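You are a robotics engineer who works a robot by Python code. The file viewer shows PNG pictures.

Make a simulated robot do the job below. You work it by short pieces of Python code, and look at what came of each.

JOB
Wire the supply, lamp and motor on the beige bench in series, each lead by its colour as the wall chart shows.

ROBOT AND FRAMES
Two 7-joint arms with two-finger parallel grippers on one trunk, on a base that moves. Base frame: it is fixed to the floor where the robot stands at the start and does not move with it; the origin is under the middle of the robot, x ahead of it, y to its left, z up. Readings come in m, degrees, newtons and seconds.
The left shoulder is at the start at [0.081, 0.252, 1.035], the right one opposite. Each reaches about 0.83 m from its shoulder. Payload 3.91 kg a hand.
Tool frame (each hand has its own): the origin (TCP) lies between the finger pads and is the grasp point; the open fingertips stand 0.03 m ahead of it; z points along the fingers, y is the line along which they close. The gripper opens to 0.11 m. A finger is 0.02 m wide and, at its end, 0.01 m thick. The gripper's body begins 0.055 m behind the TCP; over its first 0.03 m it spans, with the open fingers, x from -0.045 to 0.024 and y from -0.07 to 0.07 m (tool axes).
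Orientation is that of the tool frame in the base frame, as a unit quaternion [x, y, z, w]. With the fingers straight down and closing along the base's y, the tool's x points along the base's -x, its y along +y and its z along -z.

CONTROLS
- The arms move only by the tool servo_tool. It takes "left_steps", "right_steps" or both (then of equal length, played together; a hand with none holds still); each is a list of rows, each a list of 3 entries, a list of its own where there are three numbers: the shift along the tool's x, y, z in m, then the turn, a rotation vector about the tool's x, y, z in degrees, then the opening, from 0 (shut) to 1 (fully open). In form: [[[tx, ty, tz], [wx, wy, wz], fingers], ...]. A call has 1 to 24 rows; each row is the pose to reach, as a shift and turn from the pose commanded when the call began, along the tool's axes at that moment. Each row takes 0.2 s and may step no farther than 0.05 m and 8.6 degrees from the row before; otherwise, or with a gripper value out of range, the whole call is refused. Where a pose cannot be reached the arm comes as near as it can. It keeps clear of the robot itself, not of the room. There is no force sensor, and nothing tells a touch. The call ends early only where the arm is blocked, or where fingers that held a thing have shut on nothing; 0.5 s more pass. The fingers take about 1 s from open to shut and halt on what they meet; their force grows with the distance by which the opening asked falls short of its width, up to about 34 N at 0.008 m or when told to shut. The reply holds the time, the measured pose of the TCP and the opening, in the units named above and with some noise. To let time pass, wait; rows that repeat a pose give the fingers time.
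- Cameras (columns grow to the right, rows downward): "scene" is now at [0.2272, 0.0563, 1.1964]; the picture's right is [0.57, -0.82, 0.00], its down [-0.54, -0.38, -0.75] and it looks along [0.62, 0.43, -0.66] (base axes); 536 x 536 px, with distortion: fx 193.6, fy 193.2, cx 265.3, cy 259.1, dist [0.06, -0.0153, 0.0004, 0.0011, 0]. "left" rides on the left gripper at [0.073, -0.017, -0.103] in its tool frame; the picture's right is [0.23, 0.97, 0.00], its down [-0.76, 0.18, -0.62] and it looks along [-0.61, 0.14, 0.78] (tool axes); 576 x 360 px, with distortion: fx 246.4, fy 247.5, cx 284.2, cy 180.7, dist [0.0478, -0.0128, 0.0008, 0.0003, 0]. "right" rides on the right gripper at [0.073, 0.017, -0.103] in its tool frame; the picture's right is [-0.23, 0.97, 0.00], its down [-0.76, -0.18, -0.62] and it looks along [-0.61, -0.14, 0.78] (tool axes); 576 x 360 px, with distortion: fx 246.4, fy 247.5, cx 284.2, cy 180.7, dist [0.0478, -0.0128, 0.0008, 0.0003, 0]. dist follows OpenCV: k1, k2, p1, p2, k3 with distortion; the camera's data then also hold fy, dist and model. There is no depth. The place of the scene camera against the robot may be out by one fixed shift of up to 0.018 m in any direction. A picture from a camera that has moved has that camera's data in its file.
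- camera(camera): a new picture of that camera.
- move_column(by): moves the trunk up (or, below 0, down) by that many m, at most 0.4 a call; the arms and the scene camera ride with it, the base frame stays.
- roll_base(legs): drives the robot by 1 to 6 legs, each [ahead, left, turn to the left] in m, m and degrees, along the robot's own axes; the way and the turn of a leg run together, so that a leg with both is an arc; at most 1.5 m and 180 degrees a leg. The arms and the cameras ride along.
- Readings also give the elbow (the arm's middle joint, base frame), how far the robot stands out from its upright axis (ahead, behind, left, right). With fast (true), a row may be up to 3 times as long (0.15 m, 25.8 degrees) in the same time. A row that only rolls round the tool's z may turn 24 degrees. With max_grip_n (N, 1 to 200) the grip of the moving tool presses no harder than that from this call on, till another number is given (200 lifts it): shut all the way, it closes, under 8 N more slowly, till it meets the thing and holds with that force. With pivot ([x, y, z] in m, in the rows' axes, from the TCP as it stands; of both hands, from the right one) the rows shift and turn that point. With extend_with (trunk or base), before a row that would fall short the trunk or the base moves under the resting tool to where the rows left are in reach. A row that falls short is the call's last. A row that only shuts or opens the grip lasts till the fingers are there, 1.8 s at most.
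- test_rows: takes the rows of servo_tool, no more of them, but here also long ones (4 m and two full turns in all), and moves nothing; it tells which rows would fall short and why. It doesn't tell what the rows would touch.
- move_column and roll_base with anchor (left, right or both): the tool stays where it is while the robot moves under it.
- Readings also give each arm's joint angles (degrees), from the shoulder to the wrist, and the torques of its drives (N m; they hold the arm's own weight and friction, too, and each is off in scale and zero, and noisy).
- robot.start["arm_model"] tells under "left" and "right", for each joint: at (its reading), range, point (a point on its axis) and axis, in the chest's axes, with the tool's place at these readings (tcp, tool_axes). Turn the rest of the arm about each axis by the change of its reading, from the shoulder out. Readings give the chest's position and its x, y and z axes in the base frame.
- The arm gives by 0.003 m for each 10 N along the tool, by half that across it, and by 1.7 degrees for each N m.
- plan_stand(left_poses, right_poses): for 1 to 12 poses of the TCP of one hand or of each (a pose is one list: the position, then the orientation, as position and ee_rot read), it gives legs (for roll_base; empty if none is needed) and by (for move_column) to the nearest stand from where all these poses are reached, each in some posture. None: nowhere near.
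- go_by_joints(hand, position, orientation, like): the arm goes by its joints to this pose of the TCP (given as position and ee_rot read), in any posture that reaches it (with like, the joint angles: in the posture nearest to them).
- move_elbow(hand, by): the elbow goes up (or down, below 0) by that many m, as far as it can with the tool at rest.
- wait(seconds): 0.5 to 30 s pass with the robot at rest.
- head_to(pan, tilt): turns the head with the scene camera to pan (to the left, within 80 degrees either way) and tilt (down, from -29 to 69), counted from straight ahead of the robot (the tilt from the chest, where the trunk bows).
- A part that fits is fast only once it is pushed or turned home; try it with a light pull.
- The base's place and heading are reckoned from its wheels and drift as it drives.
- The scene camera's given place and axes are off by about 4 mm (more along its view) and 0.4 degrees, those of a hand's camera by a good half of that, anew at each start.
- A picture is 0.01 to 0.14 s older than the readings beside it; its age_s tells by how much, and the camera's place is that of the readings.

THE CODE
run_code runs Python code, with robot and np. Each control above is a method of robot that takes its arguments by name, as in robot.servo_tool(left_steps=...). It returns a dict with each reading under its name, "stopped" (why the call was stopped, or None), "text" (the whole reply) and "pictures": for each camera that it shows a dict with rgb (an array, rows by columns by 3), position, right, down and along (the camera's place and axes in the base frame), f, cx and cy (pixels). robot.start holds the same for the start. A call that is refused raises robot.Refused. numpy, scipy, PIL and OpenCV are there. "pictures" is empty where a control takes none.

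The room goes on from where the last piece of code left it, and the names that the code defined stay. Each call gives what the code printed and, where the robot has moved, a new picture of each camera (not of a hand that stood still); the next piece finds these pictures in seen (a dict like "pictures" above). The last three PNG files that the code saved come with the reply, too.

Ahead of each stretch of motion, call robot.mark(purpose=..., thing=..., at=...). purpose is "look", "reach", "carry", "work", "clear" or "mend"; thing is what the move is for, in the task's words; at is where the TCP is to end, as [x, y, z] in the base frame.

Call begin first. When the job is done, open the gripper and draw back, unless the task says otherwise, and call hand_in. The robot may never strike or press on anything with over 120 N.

Request:
begin()

```text
The code runs in /workdir/runs/start0.
t: 0.0
left_position: [0.5104, 0.2486, 0.9525]
left_ee_rot: [0.0, 1.0, -0.001, 0.0]
left_opening: 0.1099
left_joint angles: [115.1, 44.5, -59.4, 104.0, 89.6, -115.2, 57.7]
left_joint torques: [15.27, 1.58, 5.11, 0.82, 0.3, -0.19, 0.0]
left_elbow: [0.3345, 0.4668, 1.0094]
right_position: [0.3276, -0.1621, 0.9874]
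right_ee_rot: [0.0, 1.0, 0.0, 0.0]
right_opening: 0.1097
right_joint angles: [120.4, 37.2, -54.1, 135.5, 113.6, -115.1, 102.8]
right_joint torques: [13.81, 1.3, 5.64, -1.33, 0.0, 0.01, 0.03]
right_elbow: [0.361, -0.4355, 1.0364]
trunk travel left (down, up): [-0.296, 0.219]
robot x, y, heading: [0.0018, 0.0018, -0.3]
stands out: [0.561, 0.316, 0.546, 0.511]
chest position: [0.0649, 0.0005, 1.0458]
chest axes: [[0.8306, 0.0, -0.5568], [0.0, 1.0, 0.0], [0.5568, 0.0, 0.8306]]
head pan, tilt: [34.9, 41.3]
at 0 s; pictures: scene, right, left
```

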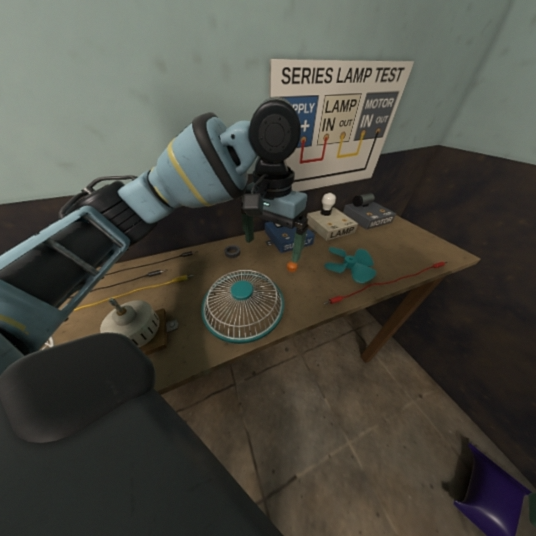

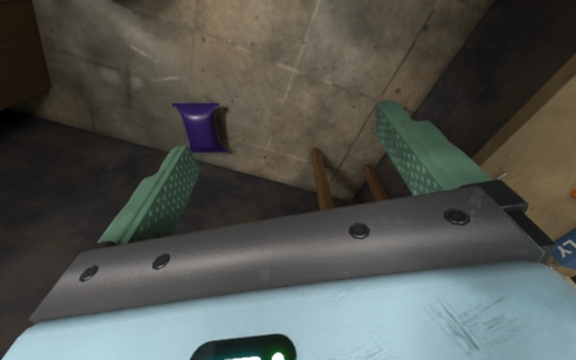

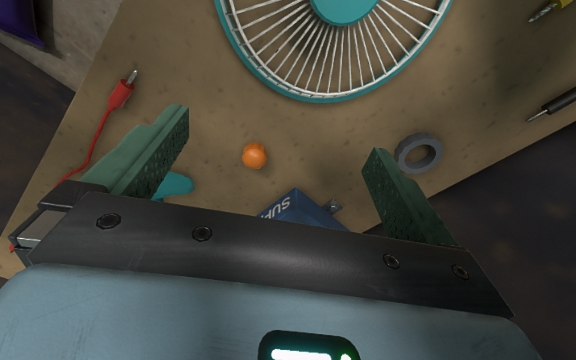

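```python
import cv2, json
from PIL import Image
s=robot.start
for k,v in s.items():
    if k not in('pictures','text'): print(k,v)
for c,p in s['pictures'].items():
    print(c,{k:v for k,v in p.items() if k!='rgb'})
im=Image.fromarray(s['pictures']['scene']['rgb']); im.resize((1608,1608),Image.LANCZOS).save('a.png')
```

```text
stopped None
t 0.0
left_position [0.5104, 0.2486, 0.9525]
left_ee_rot [0.0, 1.0, -0.001, 0.0]
left_opening 0.1099
left_joint angles [115.1, 44.5, -59.4, 104.0, 89.6, -115.2, 57.7]
left_joint torques [15.27, 1.58, 5.11, 0.82, 0.3, -0.19, 0.0]
left_elbow [0.3345, 0.4668, 1.0094]
right_position [0.3276, -0.1621, 0.9874]
right_ee_rot [0.0, 1.0, 0.0, 0.0]
right_opening 0.1097
right_joint angles [120.4, 37.2, -54.1, 135.5, 113.6, -115.1, 102.8]
right_joint torques [13.81, 1.3, 5.64, -1.33, 0.0, 0.01, 0.03]
right_elbow [0.361, -0.4355, 1.0364]
trunk travel left (down, up) [-0.296, 0.219]
robot x, y, heading [0.0018, 0.0018, -0.3]
stands out [0.561, 0.316, 0.546, 0.511]
chest position [0.0649, 0.0005, 1.0458]
chest axes [[0.8306, 0.0, -0.5568], [0.0, 1.0, 0.0], [0.5568, 0.0, 0.8306]]
head pan, tilt [34.9, 41.3]
arm_model {'left': {'at': [115.09, 44.55, -59.41, 103.98, 89.64, -115.17, 57.67], 'range': [[-66.0, 170.0], [-23.0, 147.0], [-147.0, 147.0], [2.0, 144.0], [-164.0, 164.0], [-115.0, 115.0], [-172.0, 172.0]], 'point': [[0.02, 0.182, 0.0], [0.02, 0.252, 0.0], [0.0844, 0.322, 0.0302], [0.2447, 0.4671, 0.1221], [0.2822, 0.4079, 0.1973], [0.3167, 0.2481, 0.3274], [0.3473, 0.2481, 0.2817]], 'axis': [[0.0, -1.0, 0.0], [-0.4241, 0.0, 0.9056], [-0.6454, -0.7015, -0.3022], [0.6884, -0.3627, -0.6282], [-0.1654, 0.7647, -0.6228], [-0.7019, -0.5349, -0.4704], [-0.5568, 0.0, 0.8307]], 'slides': [False, False, False, False, False, False, False], 'tcp': [0.4225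, 0.2481, 0.1696], 'tool_axes': [[-0.8307, -0.0001, -0.5568], [0.0, 1.0, 0.0], [0.5568, 0.0, -0.8307]]}, 'right': {'at': [120.4, 37.23, -54.1, 135.52, 113.65, -115.05, 102.76], 'range': [[-66.0, 170.0], [-23.0, 147.0], [-147.0, 147.0], [2.0, 144.0], [-164.0, 164.0], [-115.0, 115.0], [-172.0, 172.0]], 'point': [[0.02, -0.182, 0.0], [0.02, -0.252, 0.0], [0.0886, -0.3124, 0.0402], [0.2523, -0.434, 0.1567], [0.23, -0.3461, 0.2049], [0.1461, -0.1615, 0.2552], [0.1767, -0.1615, 0.2095]], 'axis': [[0.0, -1.0, 0.0], [0.506, 0.0, -0.8625], [0.6867, -0.6051, 0.4028], [-0.7159, -0.4669, 0.5192], [-0.4017, 0.8836, 0.2407], [0.8103, 0.2205, 0.5429], [0.5566, 0.0001, -0.8308]], 'slides': [False, False, False, False, False, False, False], 'tcp': [0.2518, -0.1615, 0.0974], 'tool_axes': [[-0.8308, 0.0005, -0.5566], [0.0003, 1.0, 0.0003], [0.5566, 0.0001, -0.8308]]}}
scene {'position': array([0.2272, 0.0563, 1.1964]), 'right': array([ 0.5715, -0.8206,  0.    ]), 'down': array([-0.5416, -0.3771, -0.7513]), 'along': array([ 0.6166,  0.4293, -0.6599]), 'f': 193.6, 'cx': 265.3, 'cy': 259.1, 'fy': 193.2, 'dist': array([ 0.06  , -0.0153,  0.0004,  0.0011,  0.    ]), 'model': 'radial', 'age_s': 0.036}
right {'position': array([ 0.2553, -0.1444,  1.0876]), 'right': array([ 2.283e-01,  9.736e-01, -6.000e-04]), 'down': array([ 0.7624, -0.1784,  0.6221]), 'along': array([ 0.6056, -0.1425, -0.7829]), 'f': 246.4, 'cx': 284.2, 'cy': 180.7, 'fy': 247.5, 'dist': array([ 0.0478, -0.0128,  0.0008,  0.0003,  0.    ]), 'model': 'radial', 'age_s': 0.04}
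left {'position': array([0.4371, 0.2325, 1.054 ]), 'right': array([-0.2275,  0.9738, -0.0011]), 'down': array([0.7622, 0.1787, 0.6222]), 'along': array([ 0.6061,  0.1407, -0.7829]), 'f': 246.4, 'cx': 284.2, 'cy': 180.7, 'fy': 247.5, 'dist': array([ 0.0478, -0.0128,  0.0008,  0.0003,  0.    ]), 'model': 'radial', 'age_s': 0.04}
at 0 s; pictures: a.png
```

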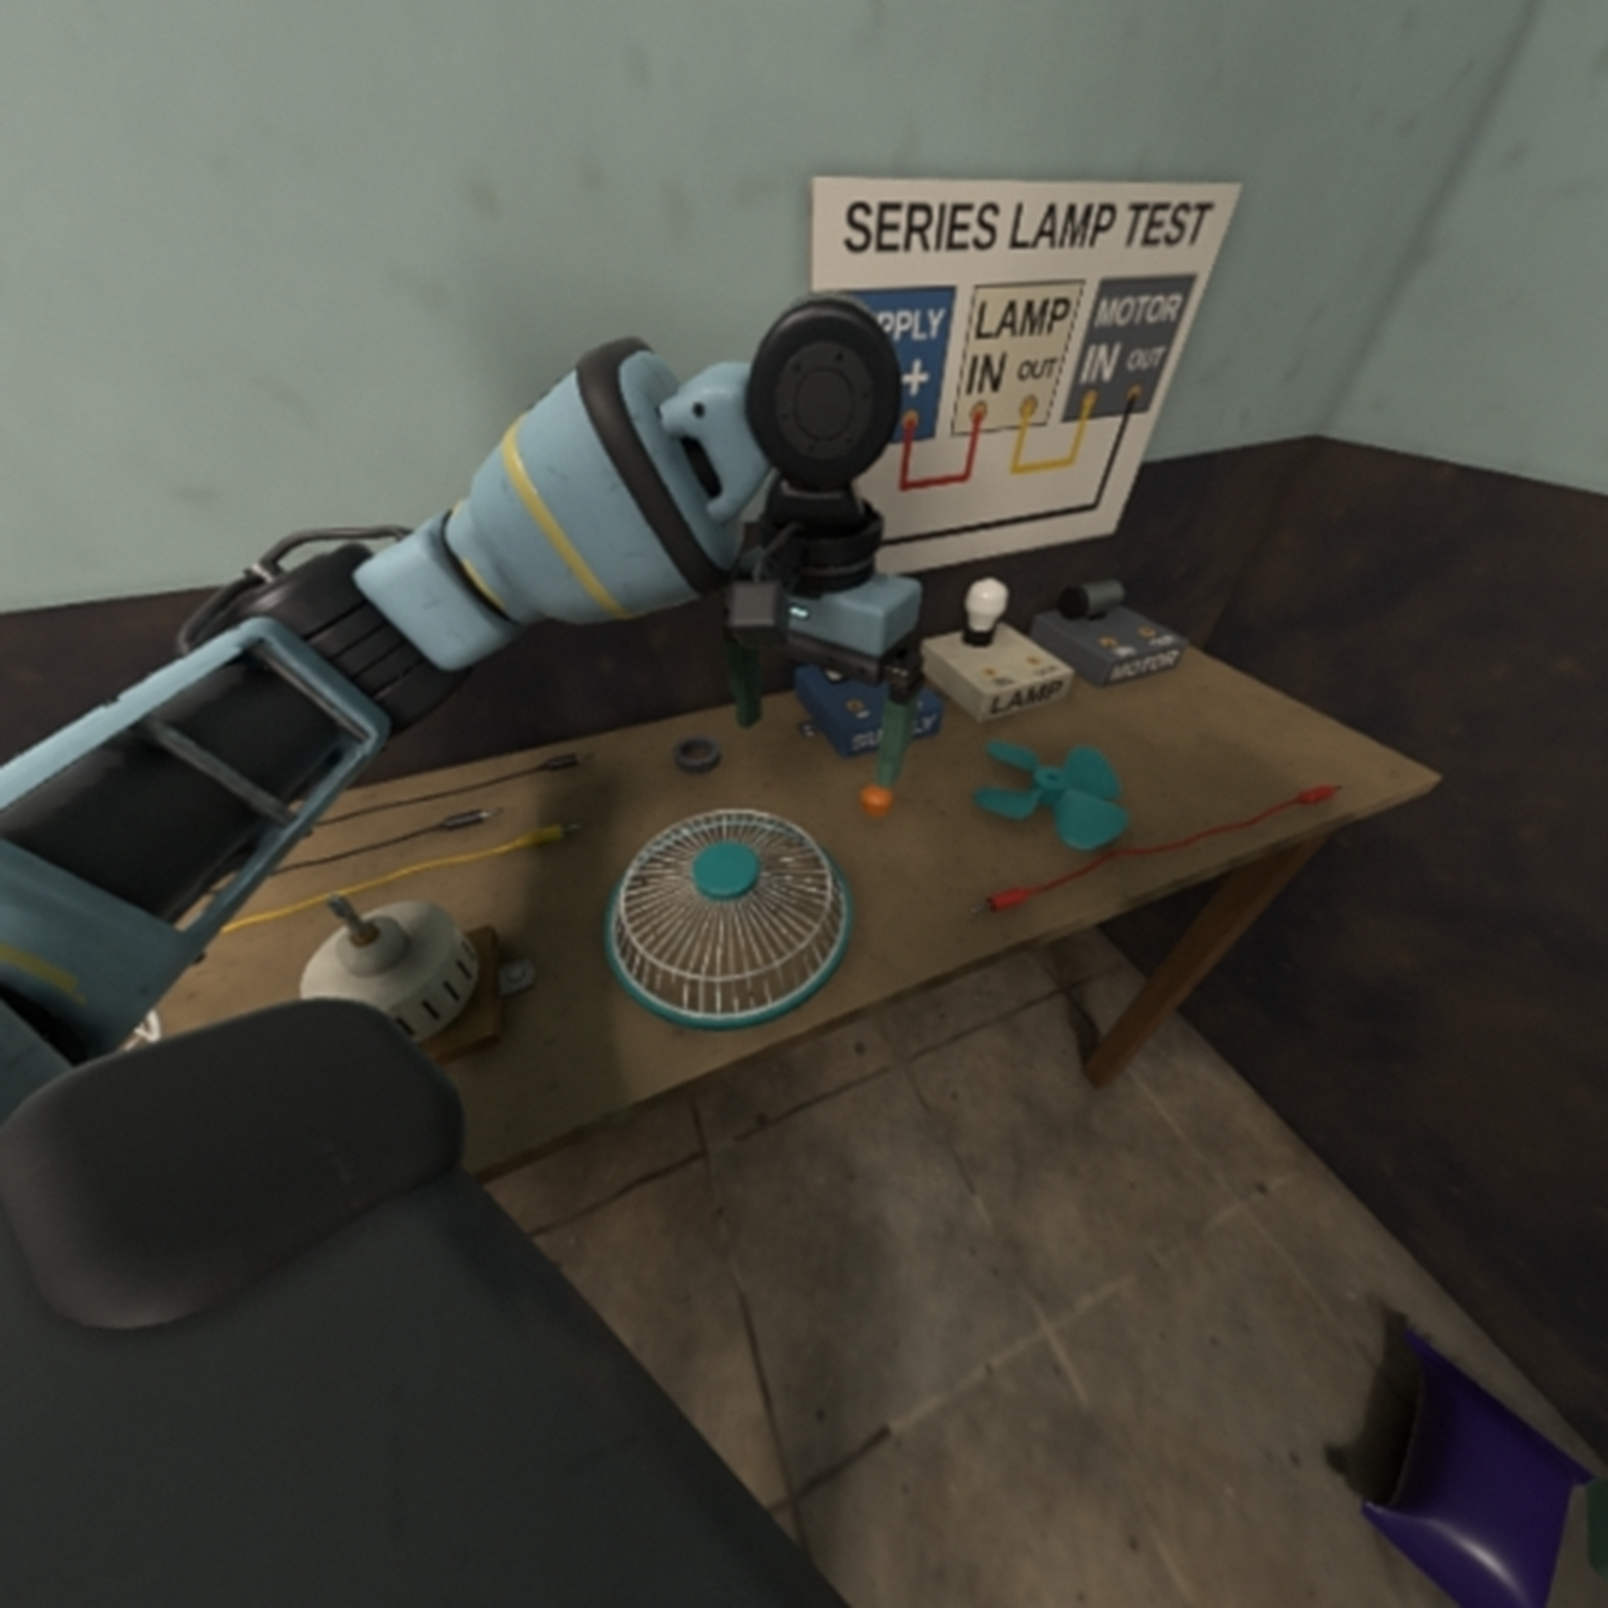

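```python
from scipy.spatial.transform import Rotation as Rot, Slerp
np.set_printoptions(precision=4,suppress=True,linewidth=160)
def KD(p):
    return np.array([[p['f'],0,p['cx']],[0,p.get('fy',p['f']),p['cy']],[0,0,1.]]),np.array(p['dist'],float)
def RC(p):
    R=np.array([p['right'],p['down'],p['along']],float).T
    u,_,vt=np.linalg.svd(R); return u@vt
def ray(p,u,v):
    K,D=KD(p)
    x=cv2.undistortPointsIter(np.array([[[u,v]]],float),K,D,None,None,(3,100,1e-9))[0,0]
    d=RC(p)@np.array([x[0],x[1],1]); return np.array(p['position'],float),d/np.linalg.norm(d)
def onz(p,u,v,z):
    o,d=ray(p,u,v); return o+d*(z-o[2])/d[2]
def proj(p,X):
    K,D=KD(p); X=np.atleast_2d(np.array(X,float))
    Y=(X-p['position'])@RC(p)
    return cv2.projectPoints(Y.reshape(-1,1,3),np.zeros(3),np.zeros(3),K,D)[0].reshape(-1,2)
def tri(*obs):
    A=np.zeros((3,3));b=np.zeros(3);rs=[]
    for p,u,v in obs:
        o,d=ray(p,u,v);M=np.eye(3)-np.outer(d,d);A+=M;b+=M@o;rs.append((o,M))
    X=np.linalg.solve(A,b); return X,[round(float(np.linalg.norm(M@(X-o))),4) for o,M in rs]
def crop(p,u0,v0,u1,v1,k,name,grid=10,gain=1.0):
    a=p['rgb'] if isinstance(p,dict) else p
    a=np.clip(a.astype(float)*gain,0,255).astype(np.uint8)
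    c=cv2.resize(a[v0:v1,u0:u1],None,fx=k,fy=k,interpolation=cv2.INTER_CUBIC).copy()
    if grid:
        for u in range(-(-u0//grid)*grid,u1,grid):
            x=int((u-u0+.5)*k); cv2.line(c,(x,0),(x,8),(255,255,0),1); cv2.putText(c,str(u),(x-12,20),0,.38,(255,255,0),1)
        for v in range(-(-v0//grid)*grid,v1,grid):
            y=int((v-v0+.5)*k); cv2.line(c,(0,y),(8,y),(255,255,0),1); cv2.putText(c,str(v),(10,y+4),0,.38,(255,255,0),1)
    Image.fromarray(c).save(name)
def ortho(p,x0,x1,y0,y1,z,res,name,gain=1.0,step=0.1):
    # up = +x, left = +y
    xs=np.arange(x1,x0,-res); ys=np.arange(y1,y0,-res)
    X,Y=np.meshgrid(xs,ys,indexing='ij'); P=np.stack([X,Y,np.full_like(X,z)],-1).reshape(-1,3)
    Yc=(P-p['position'])@RC(p); ok=Yc[:,2]>0.02
    x=Yc[:,0]/np.maximum(Yc[:,2],.02); y=Yc[:,1]/np.maximum(Yc[:,2],.02); r2=x*x+y*y; ok&=r2<4
    K,D=KD(p); f=1+D[0]*r2+D[1]*r2*r2
    xd=x*f+2*D[2]*x*y+D[3]*(r2+2*x*x); yd=y*f+D[2]*(r2+2*y*y)+2*D[3]*x*y
    u=np.where(ok,K[0,0]*xd+K[0,2],-10).reshape(X.shape).astype(np.float32); v=np.where(ok,K[1,1]*yd+K[1,2],-10).reshape(X.shape).astype(np.float32)
    c=cv2.remap(np.clip(p['rgb']*gain,0,255).astype(np.uint8),u,v,cv2.INTER_CUBIC)
    for gx in np.arange(np.ceil(x0/step)*step,x1,step):
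        r=int((x1-gx)/res); cv2.line(c,(0,r),(10,r),(255,255,0),1); cv2.putText(c,'x%.2f'%gx,(12,r+4),0,.4,(255,255,0),1)
        for gy in np.arange(np.ceil(y0/step)*step,y1,step): cv2.circle(c,(int((y1-gy)/res),r),1,(255,255,0),-1)
    for gy in np.arange(np.ceil(y0/step)*step,y1,step):
        q=int((y1-gy)/res); cv2.line(c,(q,0),(q,10),(255,255,0),1); cv2.putText(c,'y%.2f'%gy,(q-18,22),0,.4,(255,255,0),1)
    Image.fromarray(c).save(name)
S0=s['pictures']['scene'];L0=s['pictures']['left'];R0=s['pictures']['right']
print('ball',tri((S0,291.7,266.5),(L0,254,155.5)))
print('ring',tri((S0,232,250),(L0,420,152)))
print('red tip',tri((S0,324,303),(L0,135,70)))
print('blk tip',tri((S0,197,252),(L0,528,120)))
print('yel tip',tri((S0,193,275),(L0,528,20)))
crop(S0,90,230,230,330,9,'a.png',gain=1.4); crop(S0,250,180,410,270,8,'b.png',gain=1.3); crop(L0,0,0,576,360,2.5,'c.png',grid=50,gain=1.4)
```

```text
ball (array([0.607 , 0.2311, 0.8027]), [0.0046, 0.0046])
ring (array([0.5347, 0.3908, 0.8433]), [0.0016, 0.0016])
red tip (array([0.5393, 0.1052, 0.801 ]), [0.0051, 0.0051])
blk tip (array([0.4904, 0.4974, 0.8144]), [0.0002, 0.0002])
yel tip (array([0.4191, 0.4299, 0.8124]), [0.0005, 0.0005])
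at 0 s; pictures: a.png, b.png, c.png
```

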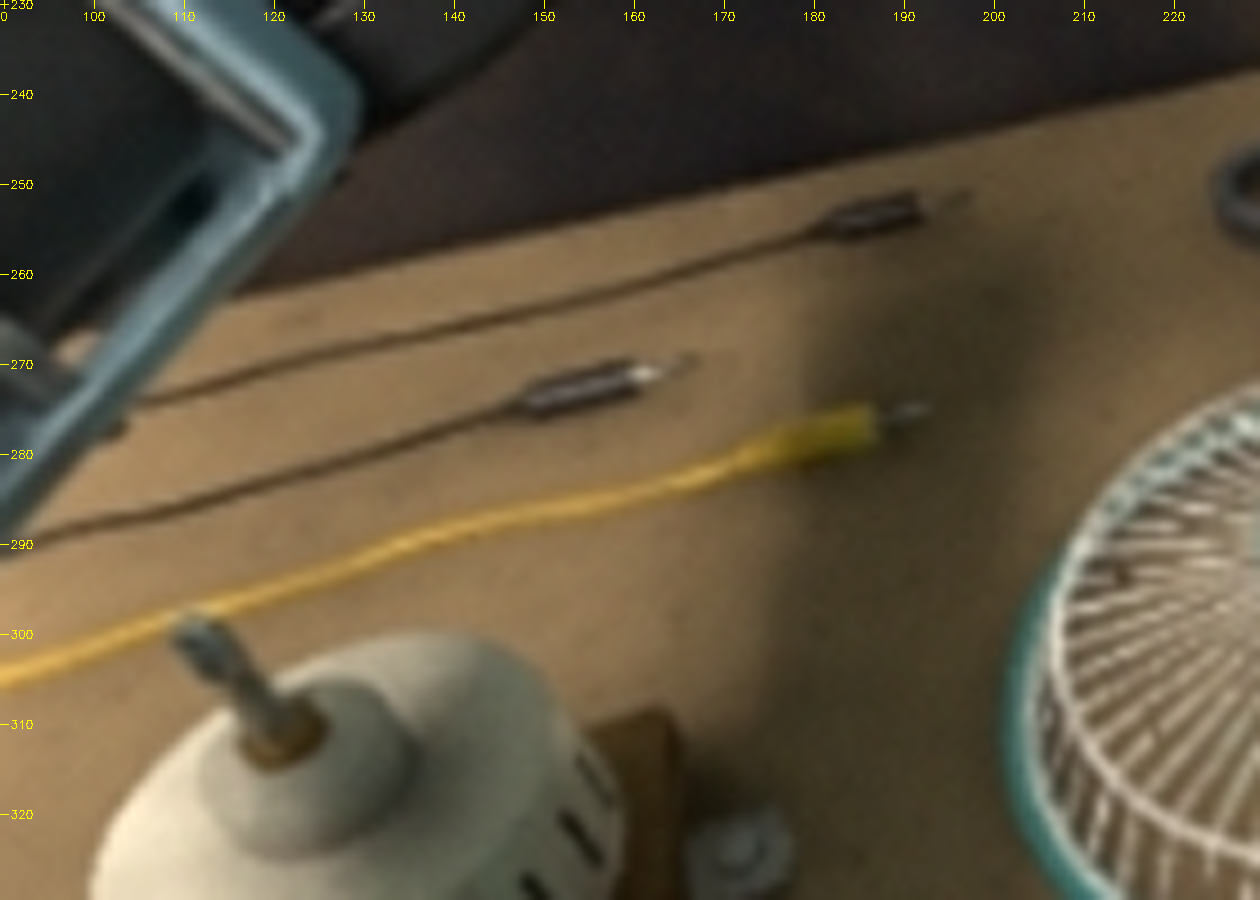

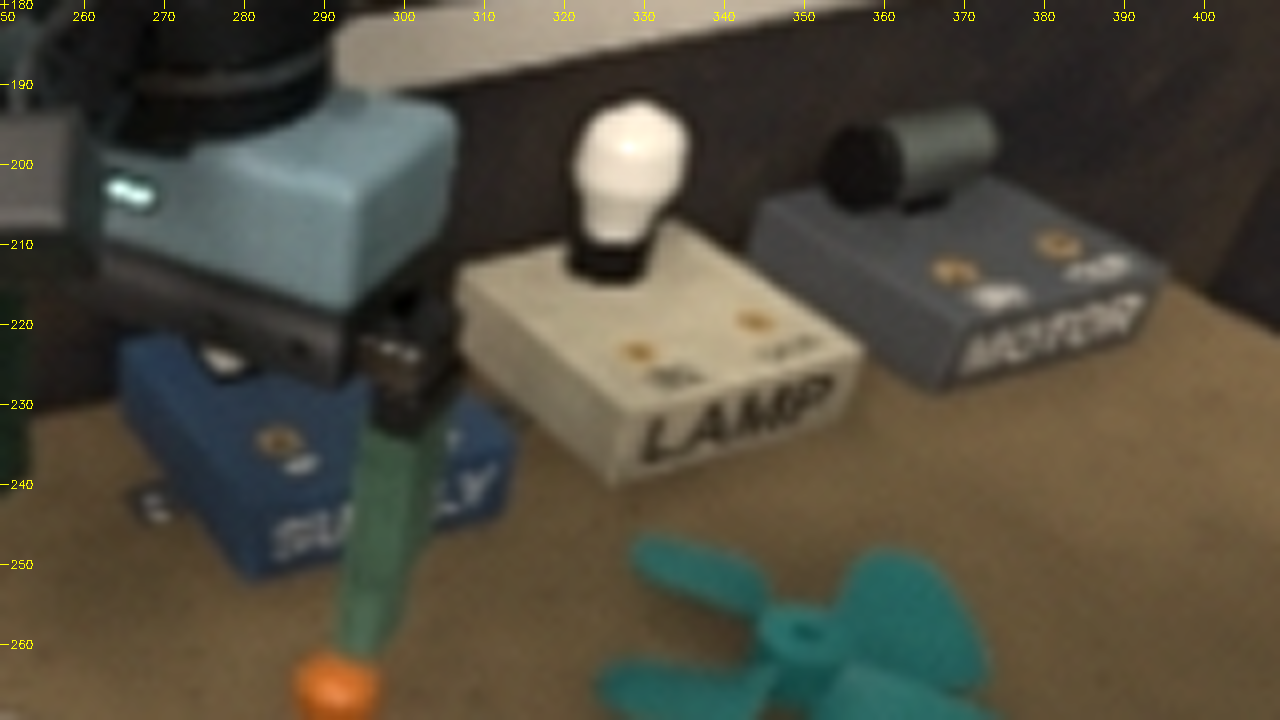

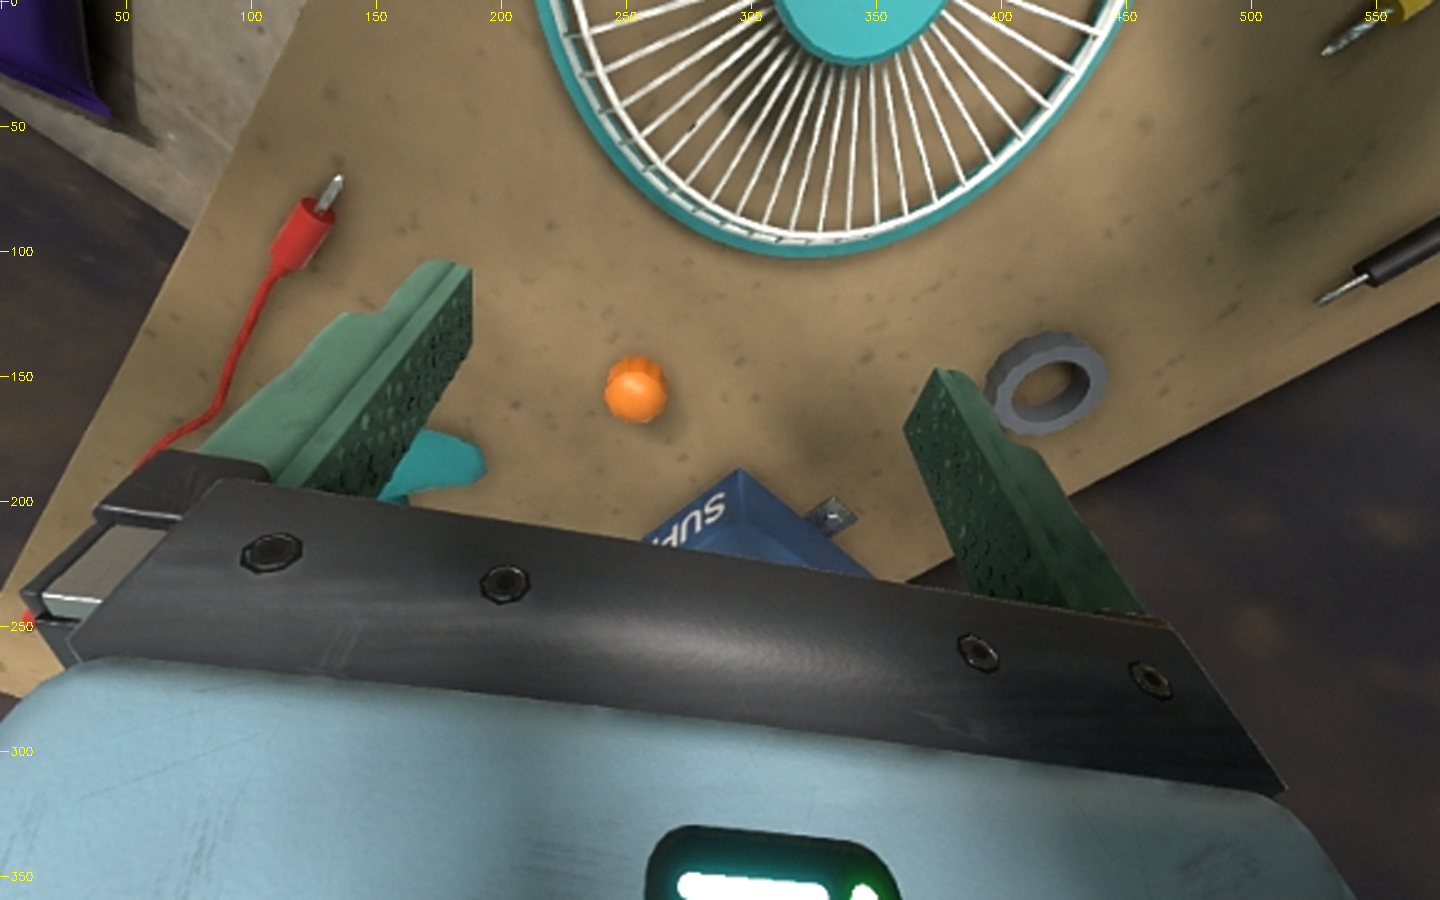

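```python
ortho(S0,-0.3,1.3,-0.6,1.2,0.80,0.0015,'a.png',gain=1.4)
ortho(L0,0.2,0.9,-0.1,0.7,0.80,0.0008,'b.png',gain=1.4)
```

```text
at 0 s; pictures: a.png, b.png
```

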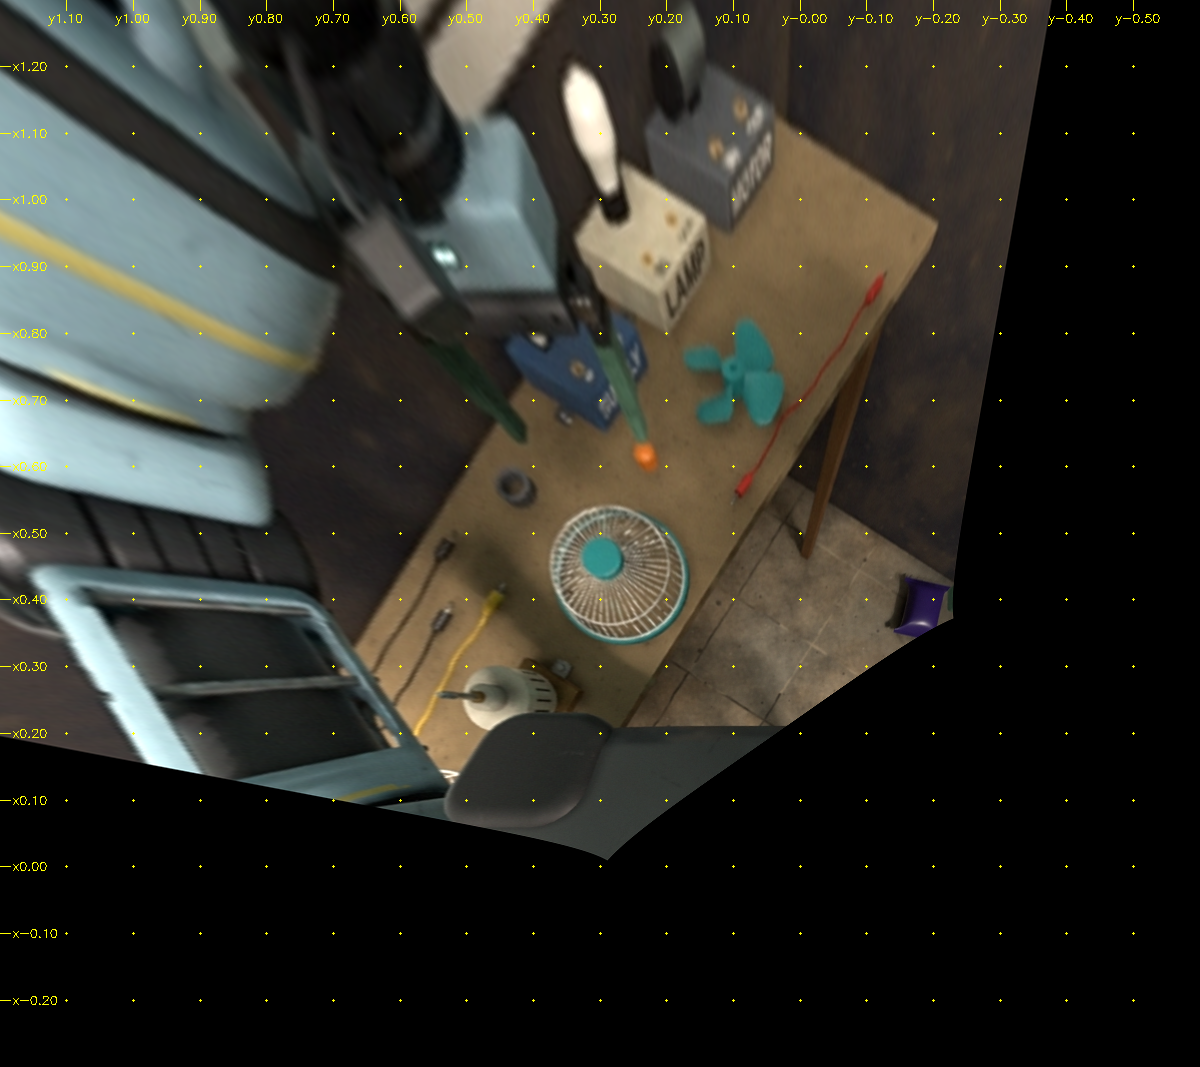

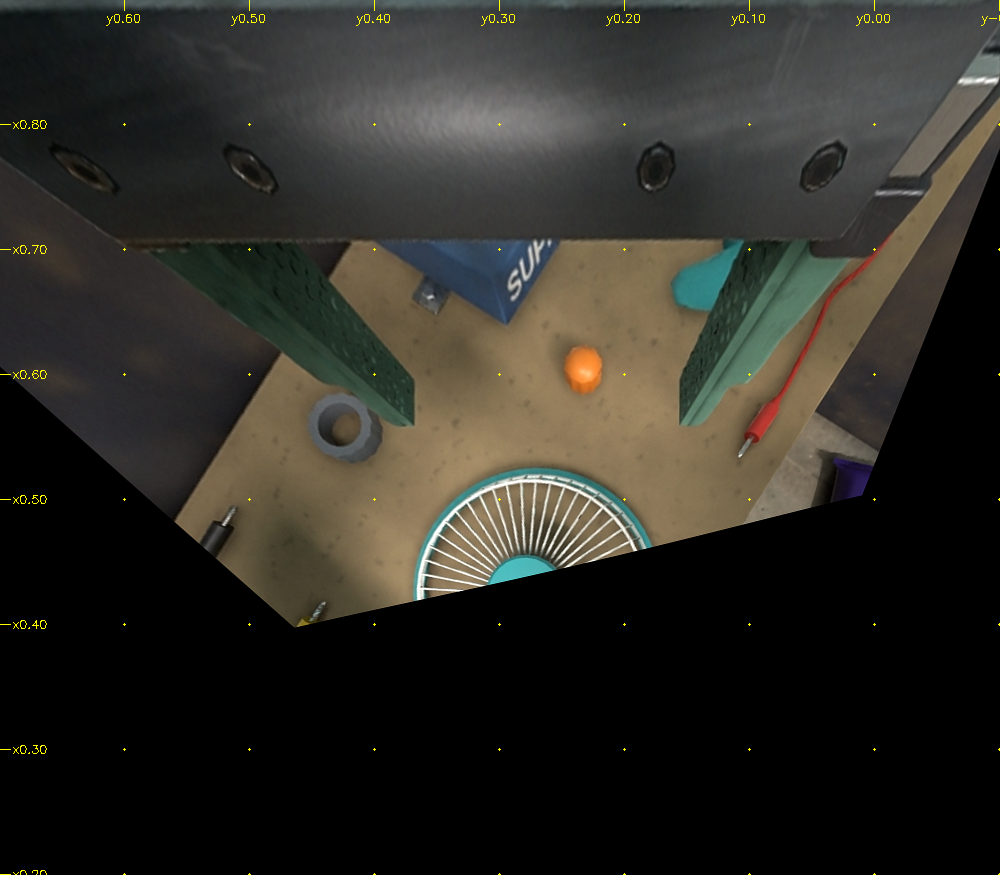

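```python
ortho(S0,-0.5,2.0,-1.8,1.5,0.0,0.003,'a.png',gain=1.6,step=0.25)
ortho(R0,-0.5,2.0,-1.8,1.5,0.0,0.003,'b.png',gain=1.6,step=0.25)
crop(S0,260,50,420,200,7,'c.png')
```

```text
at 0 s; pictures: a.png, b.png, c.png
```

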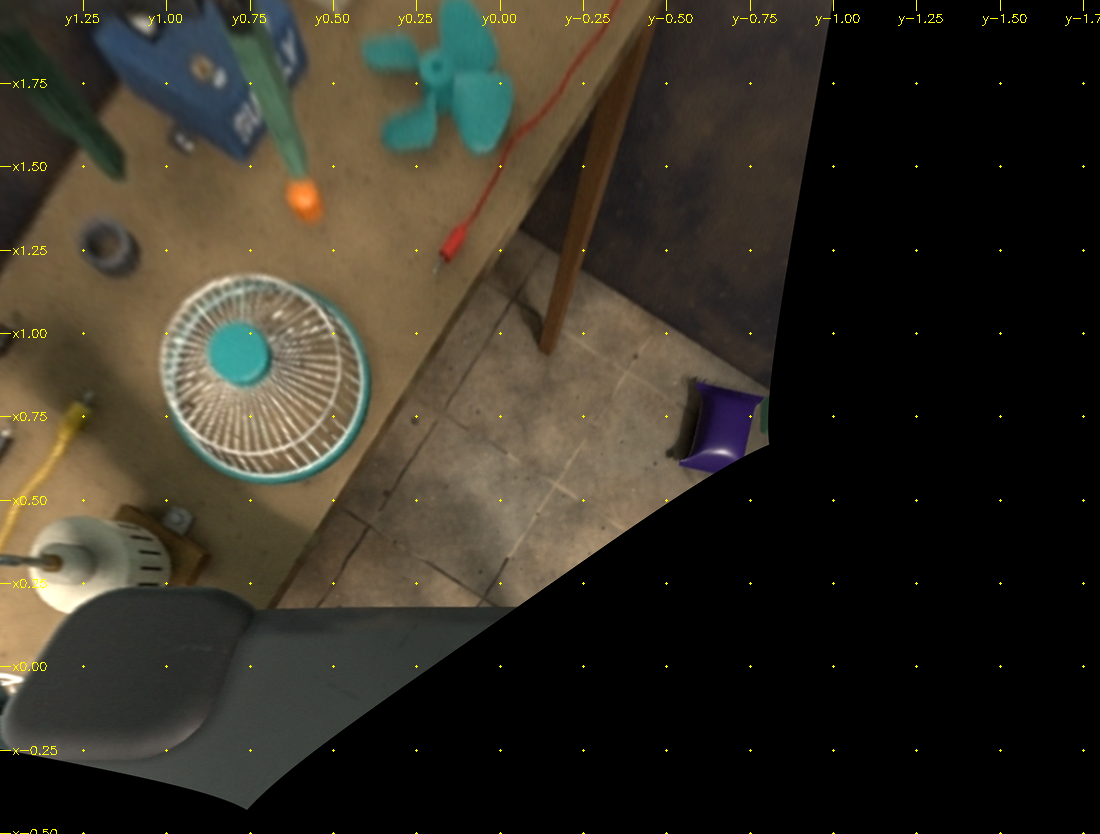

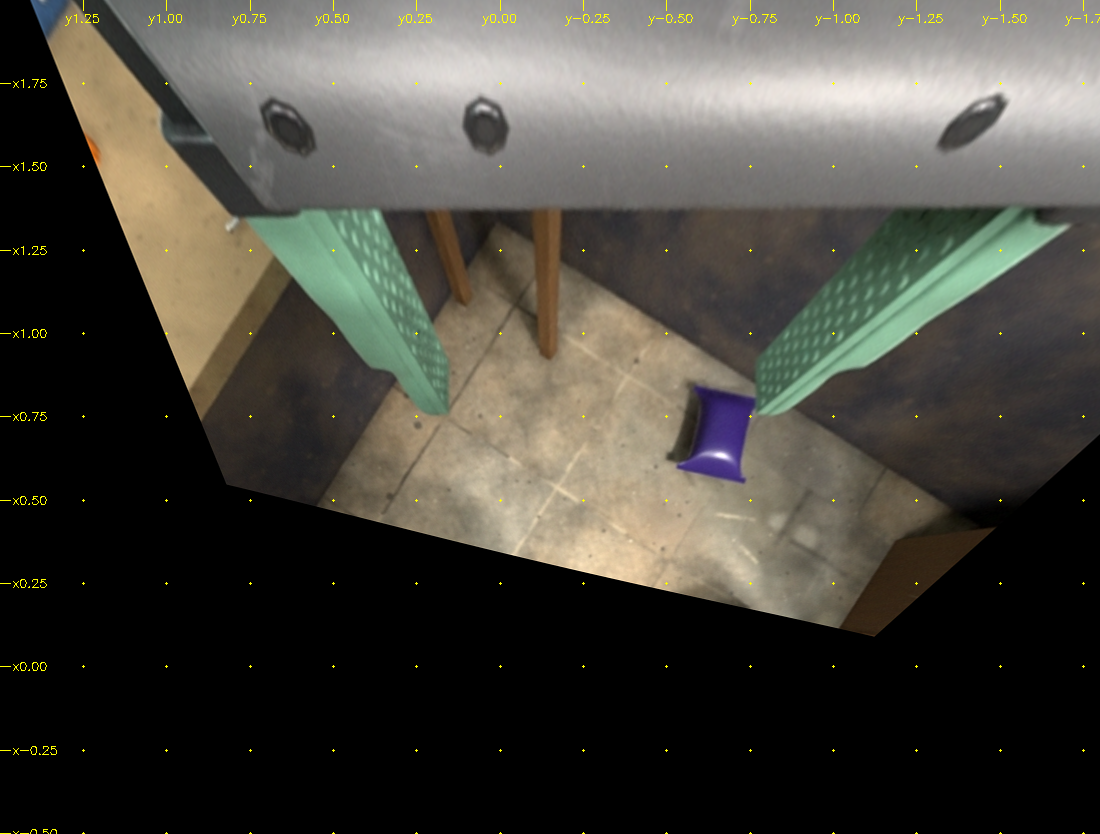

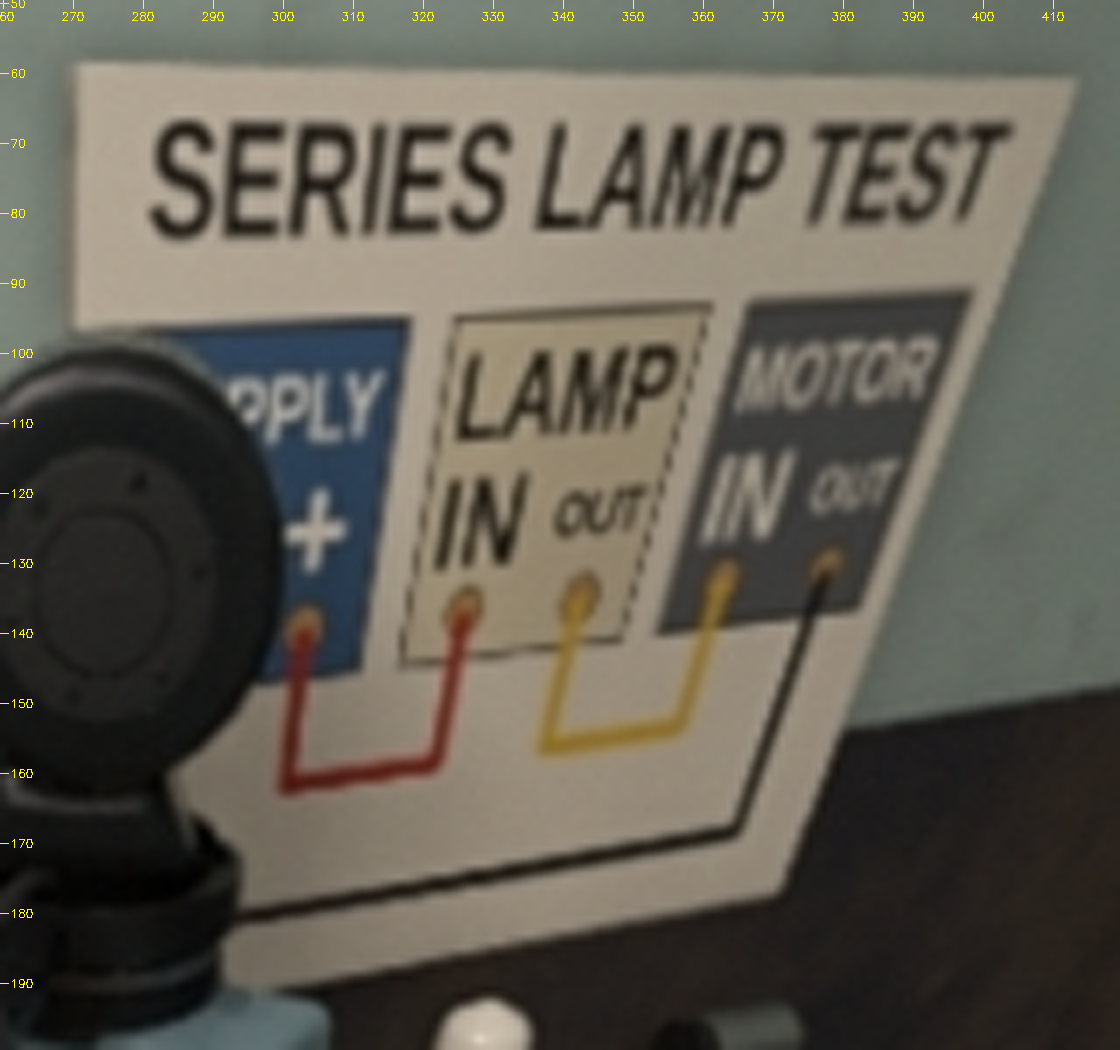

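```python
robot.mark(purpose="look",thing="leads on the bench",at=s['left_position'])
r=robot.head_to(pan=78,tilt=35)
print(r['text'])
S1=robot.camera(camera='scene')['pictures']['scene']
crop(S1,0,0,536,536,3,'a.png',grid=50,gain=1.3)
```

```text
t: 1.5
left_position: [0.5104, 0.2486, 0.9525]
left_ee_rot: [0.0, 1.0, -0.001, 0.0]
left_opening: 0.1099
left_joint angles: [115.1, 44.5, -59.4, 104.0, 89.6, -115.2, 57.7]
left_joint torques: [15.94, 1.38, 5.6, 0.45, 0.27, -0.22, 0.04]
left_elbow: [0.3345, 0.4668, 1.0094]
right_position: [0.3276, -0.1621, 0.9874]
right_ee_rot: [0.0, 1.0, 0.0, 0.0]
right_opening: 0.1097
right_joint angles: [120.4, 37.2, -54.1, 135.5, 113.6, -115.1, 102.8]
right_joint torques: [13.63, 0.9, 5.99, -1.61, 0.04, 0.04, -0.01]
right_elbow: [0.361, -0.4355, 1.0364]
trunk travel left (down, up): [-0.296, 0.219]
robot x, y, heading: [0.0018, 0.0018, -0.3]
stands out: [0.561, 0.316, 0.546, 0.511]
chest position: [0.0649, 0.0005, 1.0458]
chest axes: [[0.8306, 0.0, -0.5568], [0.0, 1.0, 0.0], [0.5568, 0.0, 0.8306]]
head pan, tilt: [78.0, 35.1]
at 2 s; pictures: scene, a.png
```

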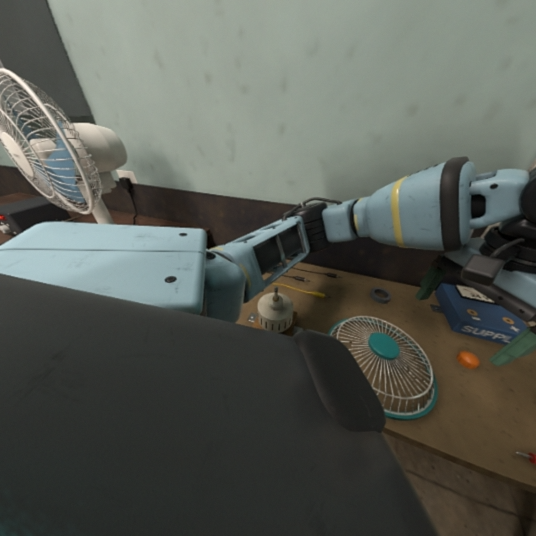

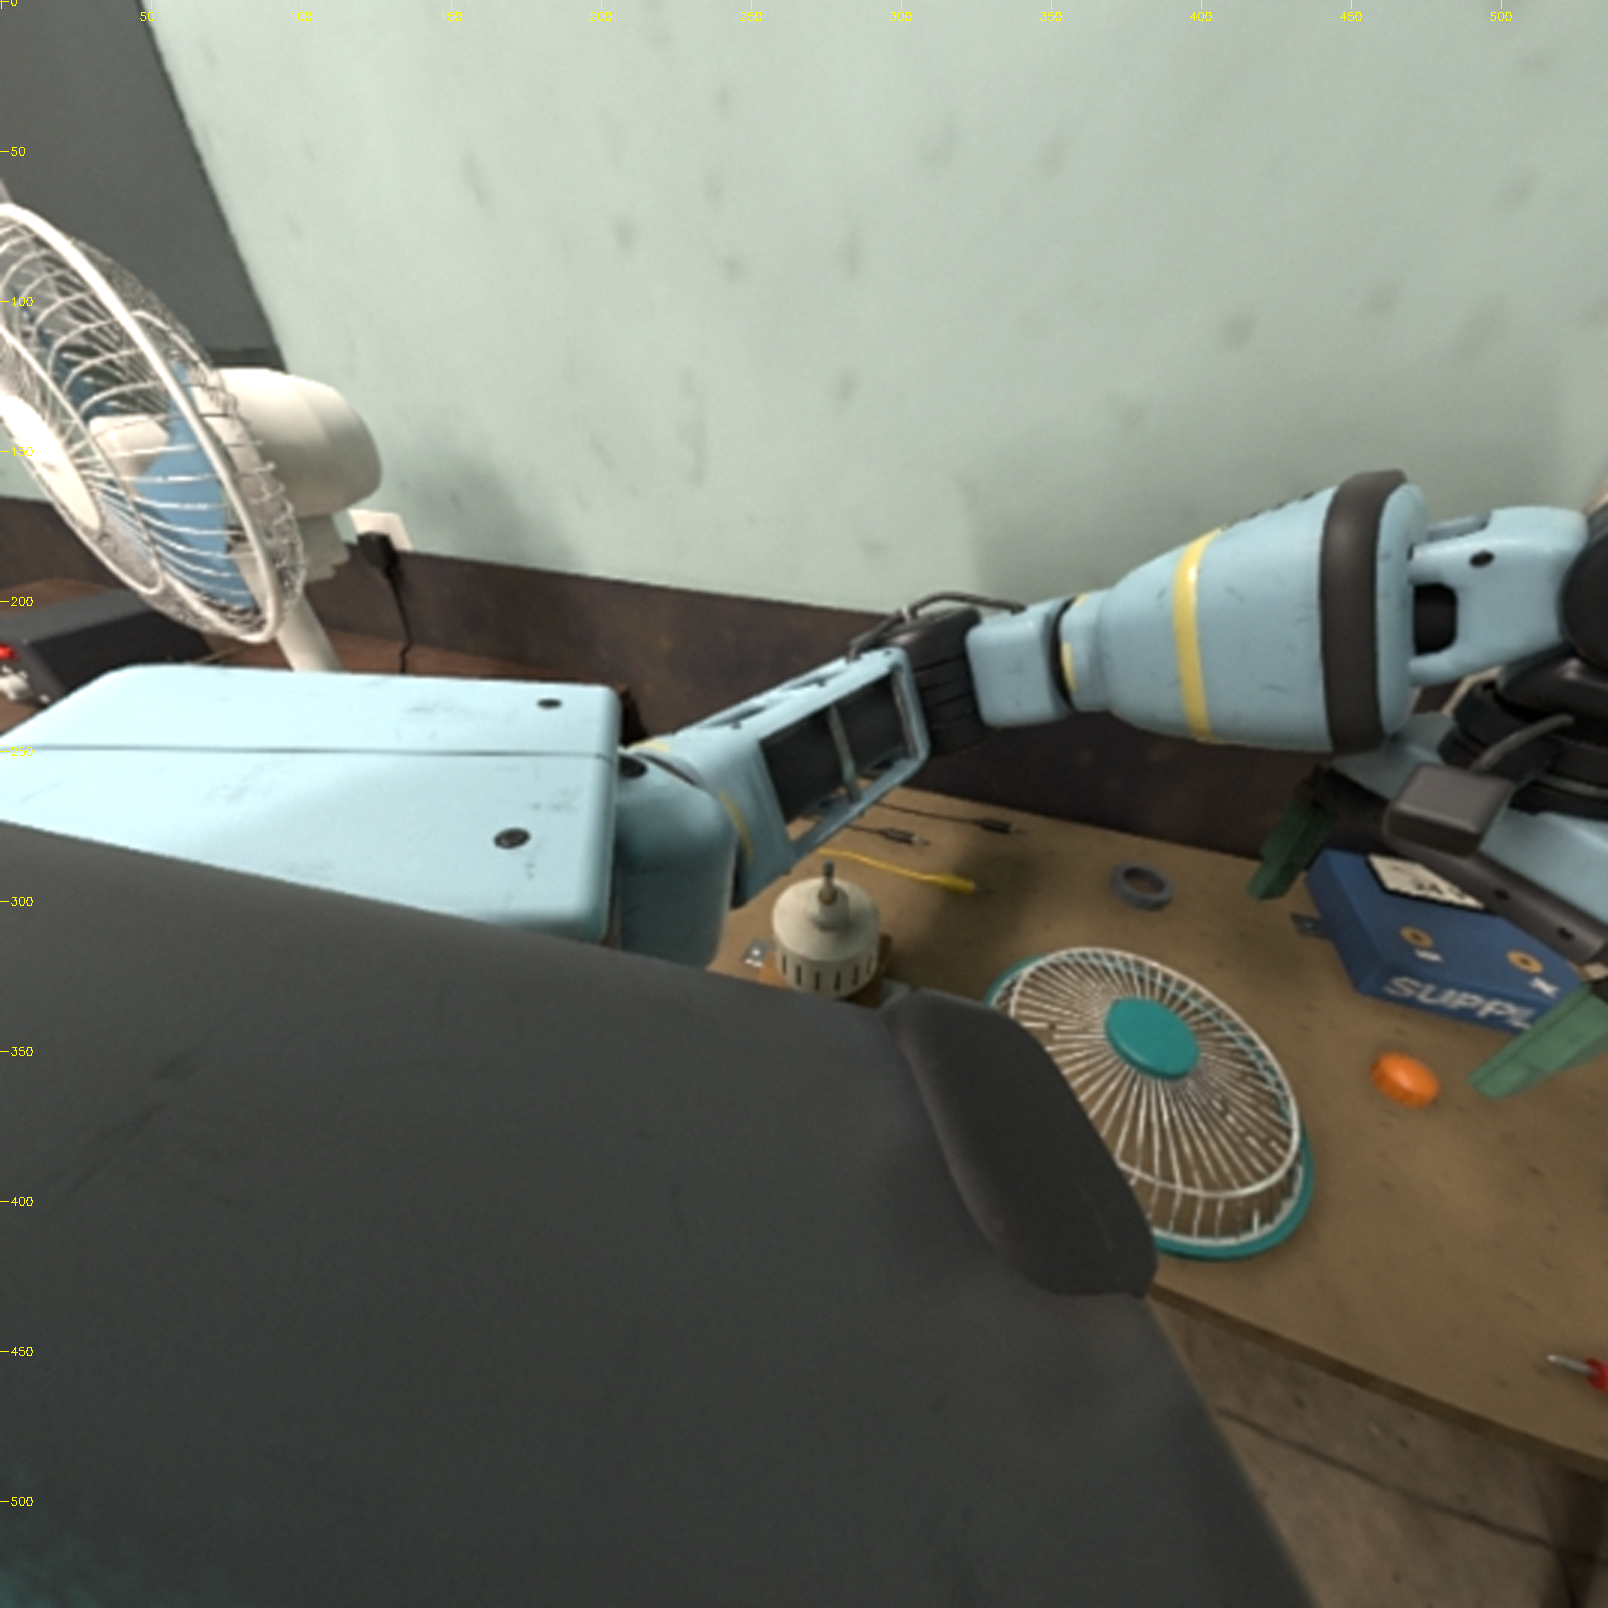

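```python
from scipy.optimize import least_squares
AM=s['arm_model']
def fk(h,q,full=False):
    m=AM[h]; R=np.eye(3); t=np.zeros(3); pts=[]
    for i in range(7):
        ax=np.array(m['axis'][i]);ax=ax/np.linalg.norm(ax);p=np.array(m['point'][i])
        pts.append(R@p+t)
        a=np.radians(q[i]-m['at'][i]); Kx=np.array([[0,-ax[2],ax[1]],[ax[2],0,-ax[0]],[-ax[1],ax[0],0]])
        Ri=np.eye(3)+np.sin(a)*Kx+(1-np.cos(a))*Kx@Kx
        t=R@(p-Ri@p)+t; R=R@Ri
    P=R@np.array(m['tcp'])+t; A=R@np.array(m['tool_axes']).T
    return (P,A,np.array(pts)) if full else (P,A)
def chest(r): return np.array(r['chest position']),np.array(r['chest axes']).T
cp,cR=chest(s)
for h in('left','right'):
    P,A,pts=fk(h,s[h+'_joint angles'],True); print(cR@P+cp,'\n',cR@A,'\n',pts@cR.T+cp)
HB=np.radians(58.2); RB=Rot.from_euler('z',HB).as_matrix()
toB=lambda X:np.array(X)@RB
frB=lambda X:np.array(X)@RB.T
print('floor corner',toB(onz(R0,353,199,0)), toB([1.33,.015,0]),toB([0.48,.55,0]))
print('shaft',[toB(tri((S0,112,300),(S1,275.7,288))[0])])
print('sup-',toB(tri((S0,284.3,234.7),(S1,471.7,312))[0]))
print('ball',tri((S0,291.7,266.5),(L0,254,155.5),(S1,468,359.5),(R0,578,193)))
crop(R0,456,130,576,290,7,'a.png')
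for n,uv in dict(chart_tl=(270.5,59),chart_tr=(413,61),chart_br=(371,177),dado=(440,145)).items():
    o,d=ray(S0,*uv); o=toB(o);d=toB(d)
    print(n,[o+d*(X-o[0])/d[0] for X in(.72,.76,.80)])
```

```text
[0.5103 0.2483 0.9516] 
 [[-1.      0.0003  0.0006]
 [ 0.0002  1.      0.0006]
 [-0.0006  0.0006 -1.    ]] 
 [[0.0815 0.1825 1.0347]
 [0.0815 0.2525 1.0347]
 [0.1519 0.3224 1.0239]
 [0.3363 0.4674 1.011 ]
 [0.4093 0.4081 1.0526]
 [0.5101 0.2482 1.1415]
 [0.5101 0.2482 1.0865]]
[ 0.3285 -0.161   0.9865] 
 [[-1.      0.0013  0.0005]
 [ 0.0013  1.     -0.0004]
 [-0.0005 -0.0005 -1.    ]] 
 [[ 0.0815 -0.1815  1.0347]
 [ 0.0815 -0.2515  1.0347]
 [ 0.1609 -0.3119  1.0299]
 [ 0.3618 -0.4334  1.0355]
 [ 0.3701 -0.3455  1.0879]
 [ 0.3284 -0.1609  1.1765]
 [ 0.3284 -0.1609  1.1215]]
floor corner [ 0.7197 -1.1127  0.    ] [ 0.7136 -1.1225  0.    ] [ 0.7204 -0.1181  0.    ]
shaft [array([ 0.459 , -0.0094,  0.9256])]
sup- [ 0.6341 -0.4332  0.8346]
ball (array([0.6111, 0.232 , 0.798 ]), [0.0044, 0.005, 0.0066, 0.0061])
chart_tl [array([ 0.72  , -0.4135,  1.2335]), array([ 0.76  , -0.4316,  1.2362]), array([ 0.8   , -0.4497,  1.2389])]
chart_tr [array([ 0.72  , -0.8389,  1.2354]), array([ 0.76  , -0.8878,  1.2382]), array([ 0.8   , -0.9367,  1.2411])]
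chart_br [array([ 0.72  , -0.8404,  0.9329]), array([ 0.76  , -0.8895,  0.9138]), array([ 0.8   , -0.9385,  0.8947])]
dado [array([ 0.72  , -1.1512,  1.0075]), array([ 0.76  , -1.2227,  0.9938]), array([ 0.8   , -1.2943,  0.9802])]
at 2 s; pictures: a.png
```

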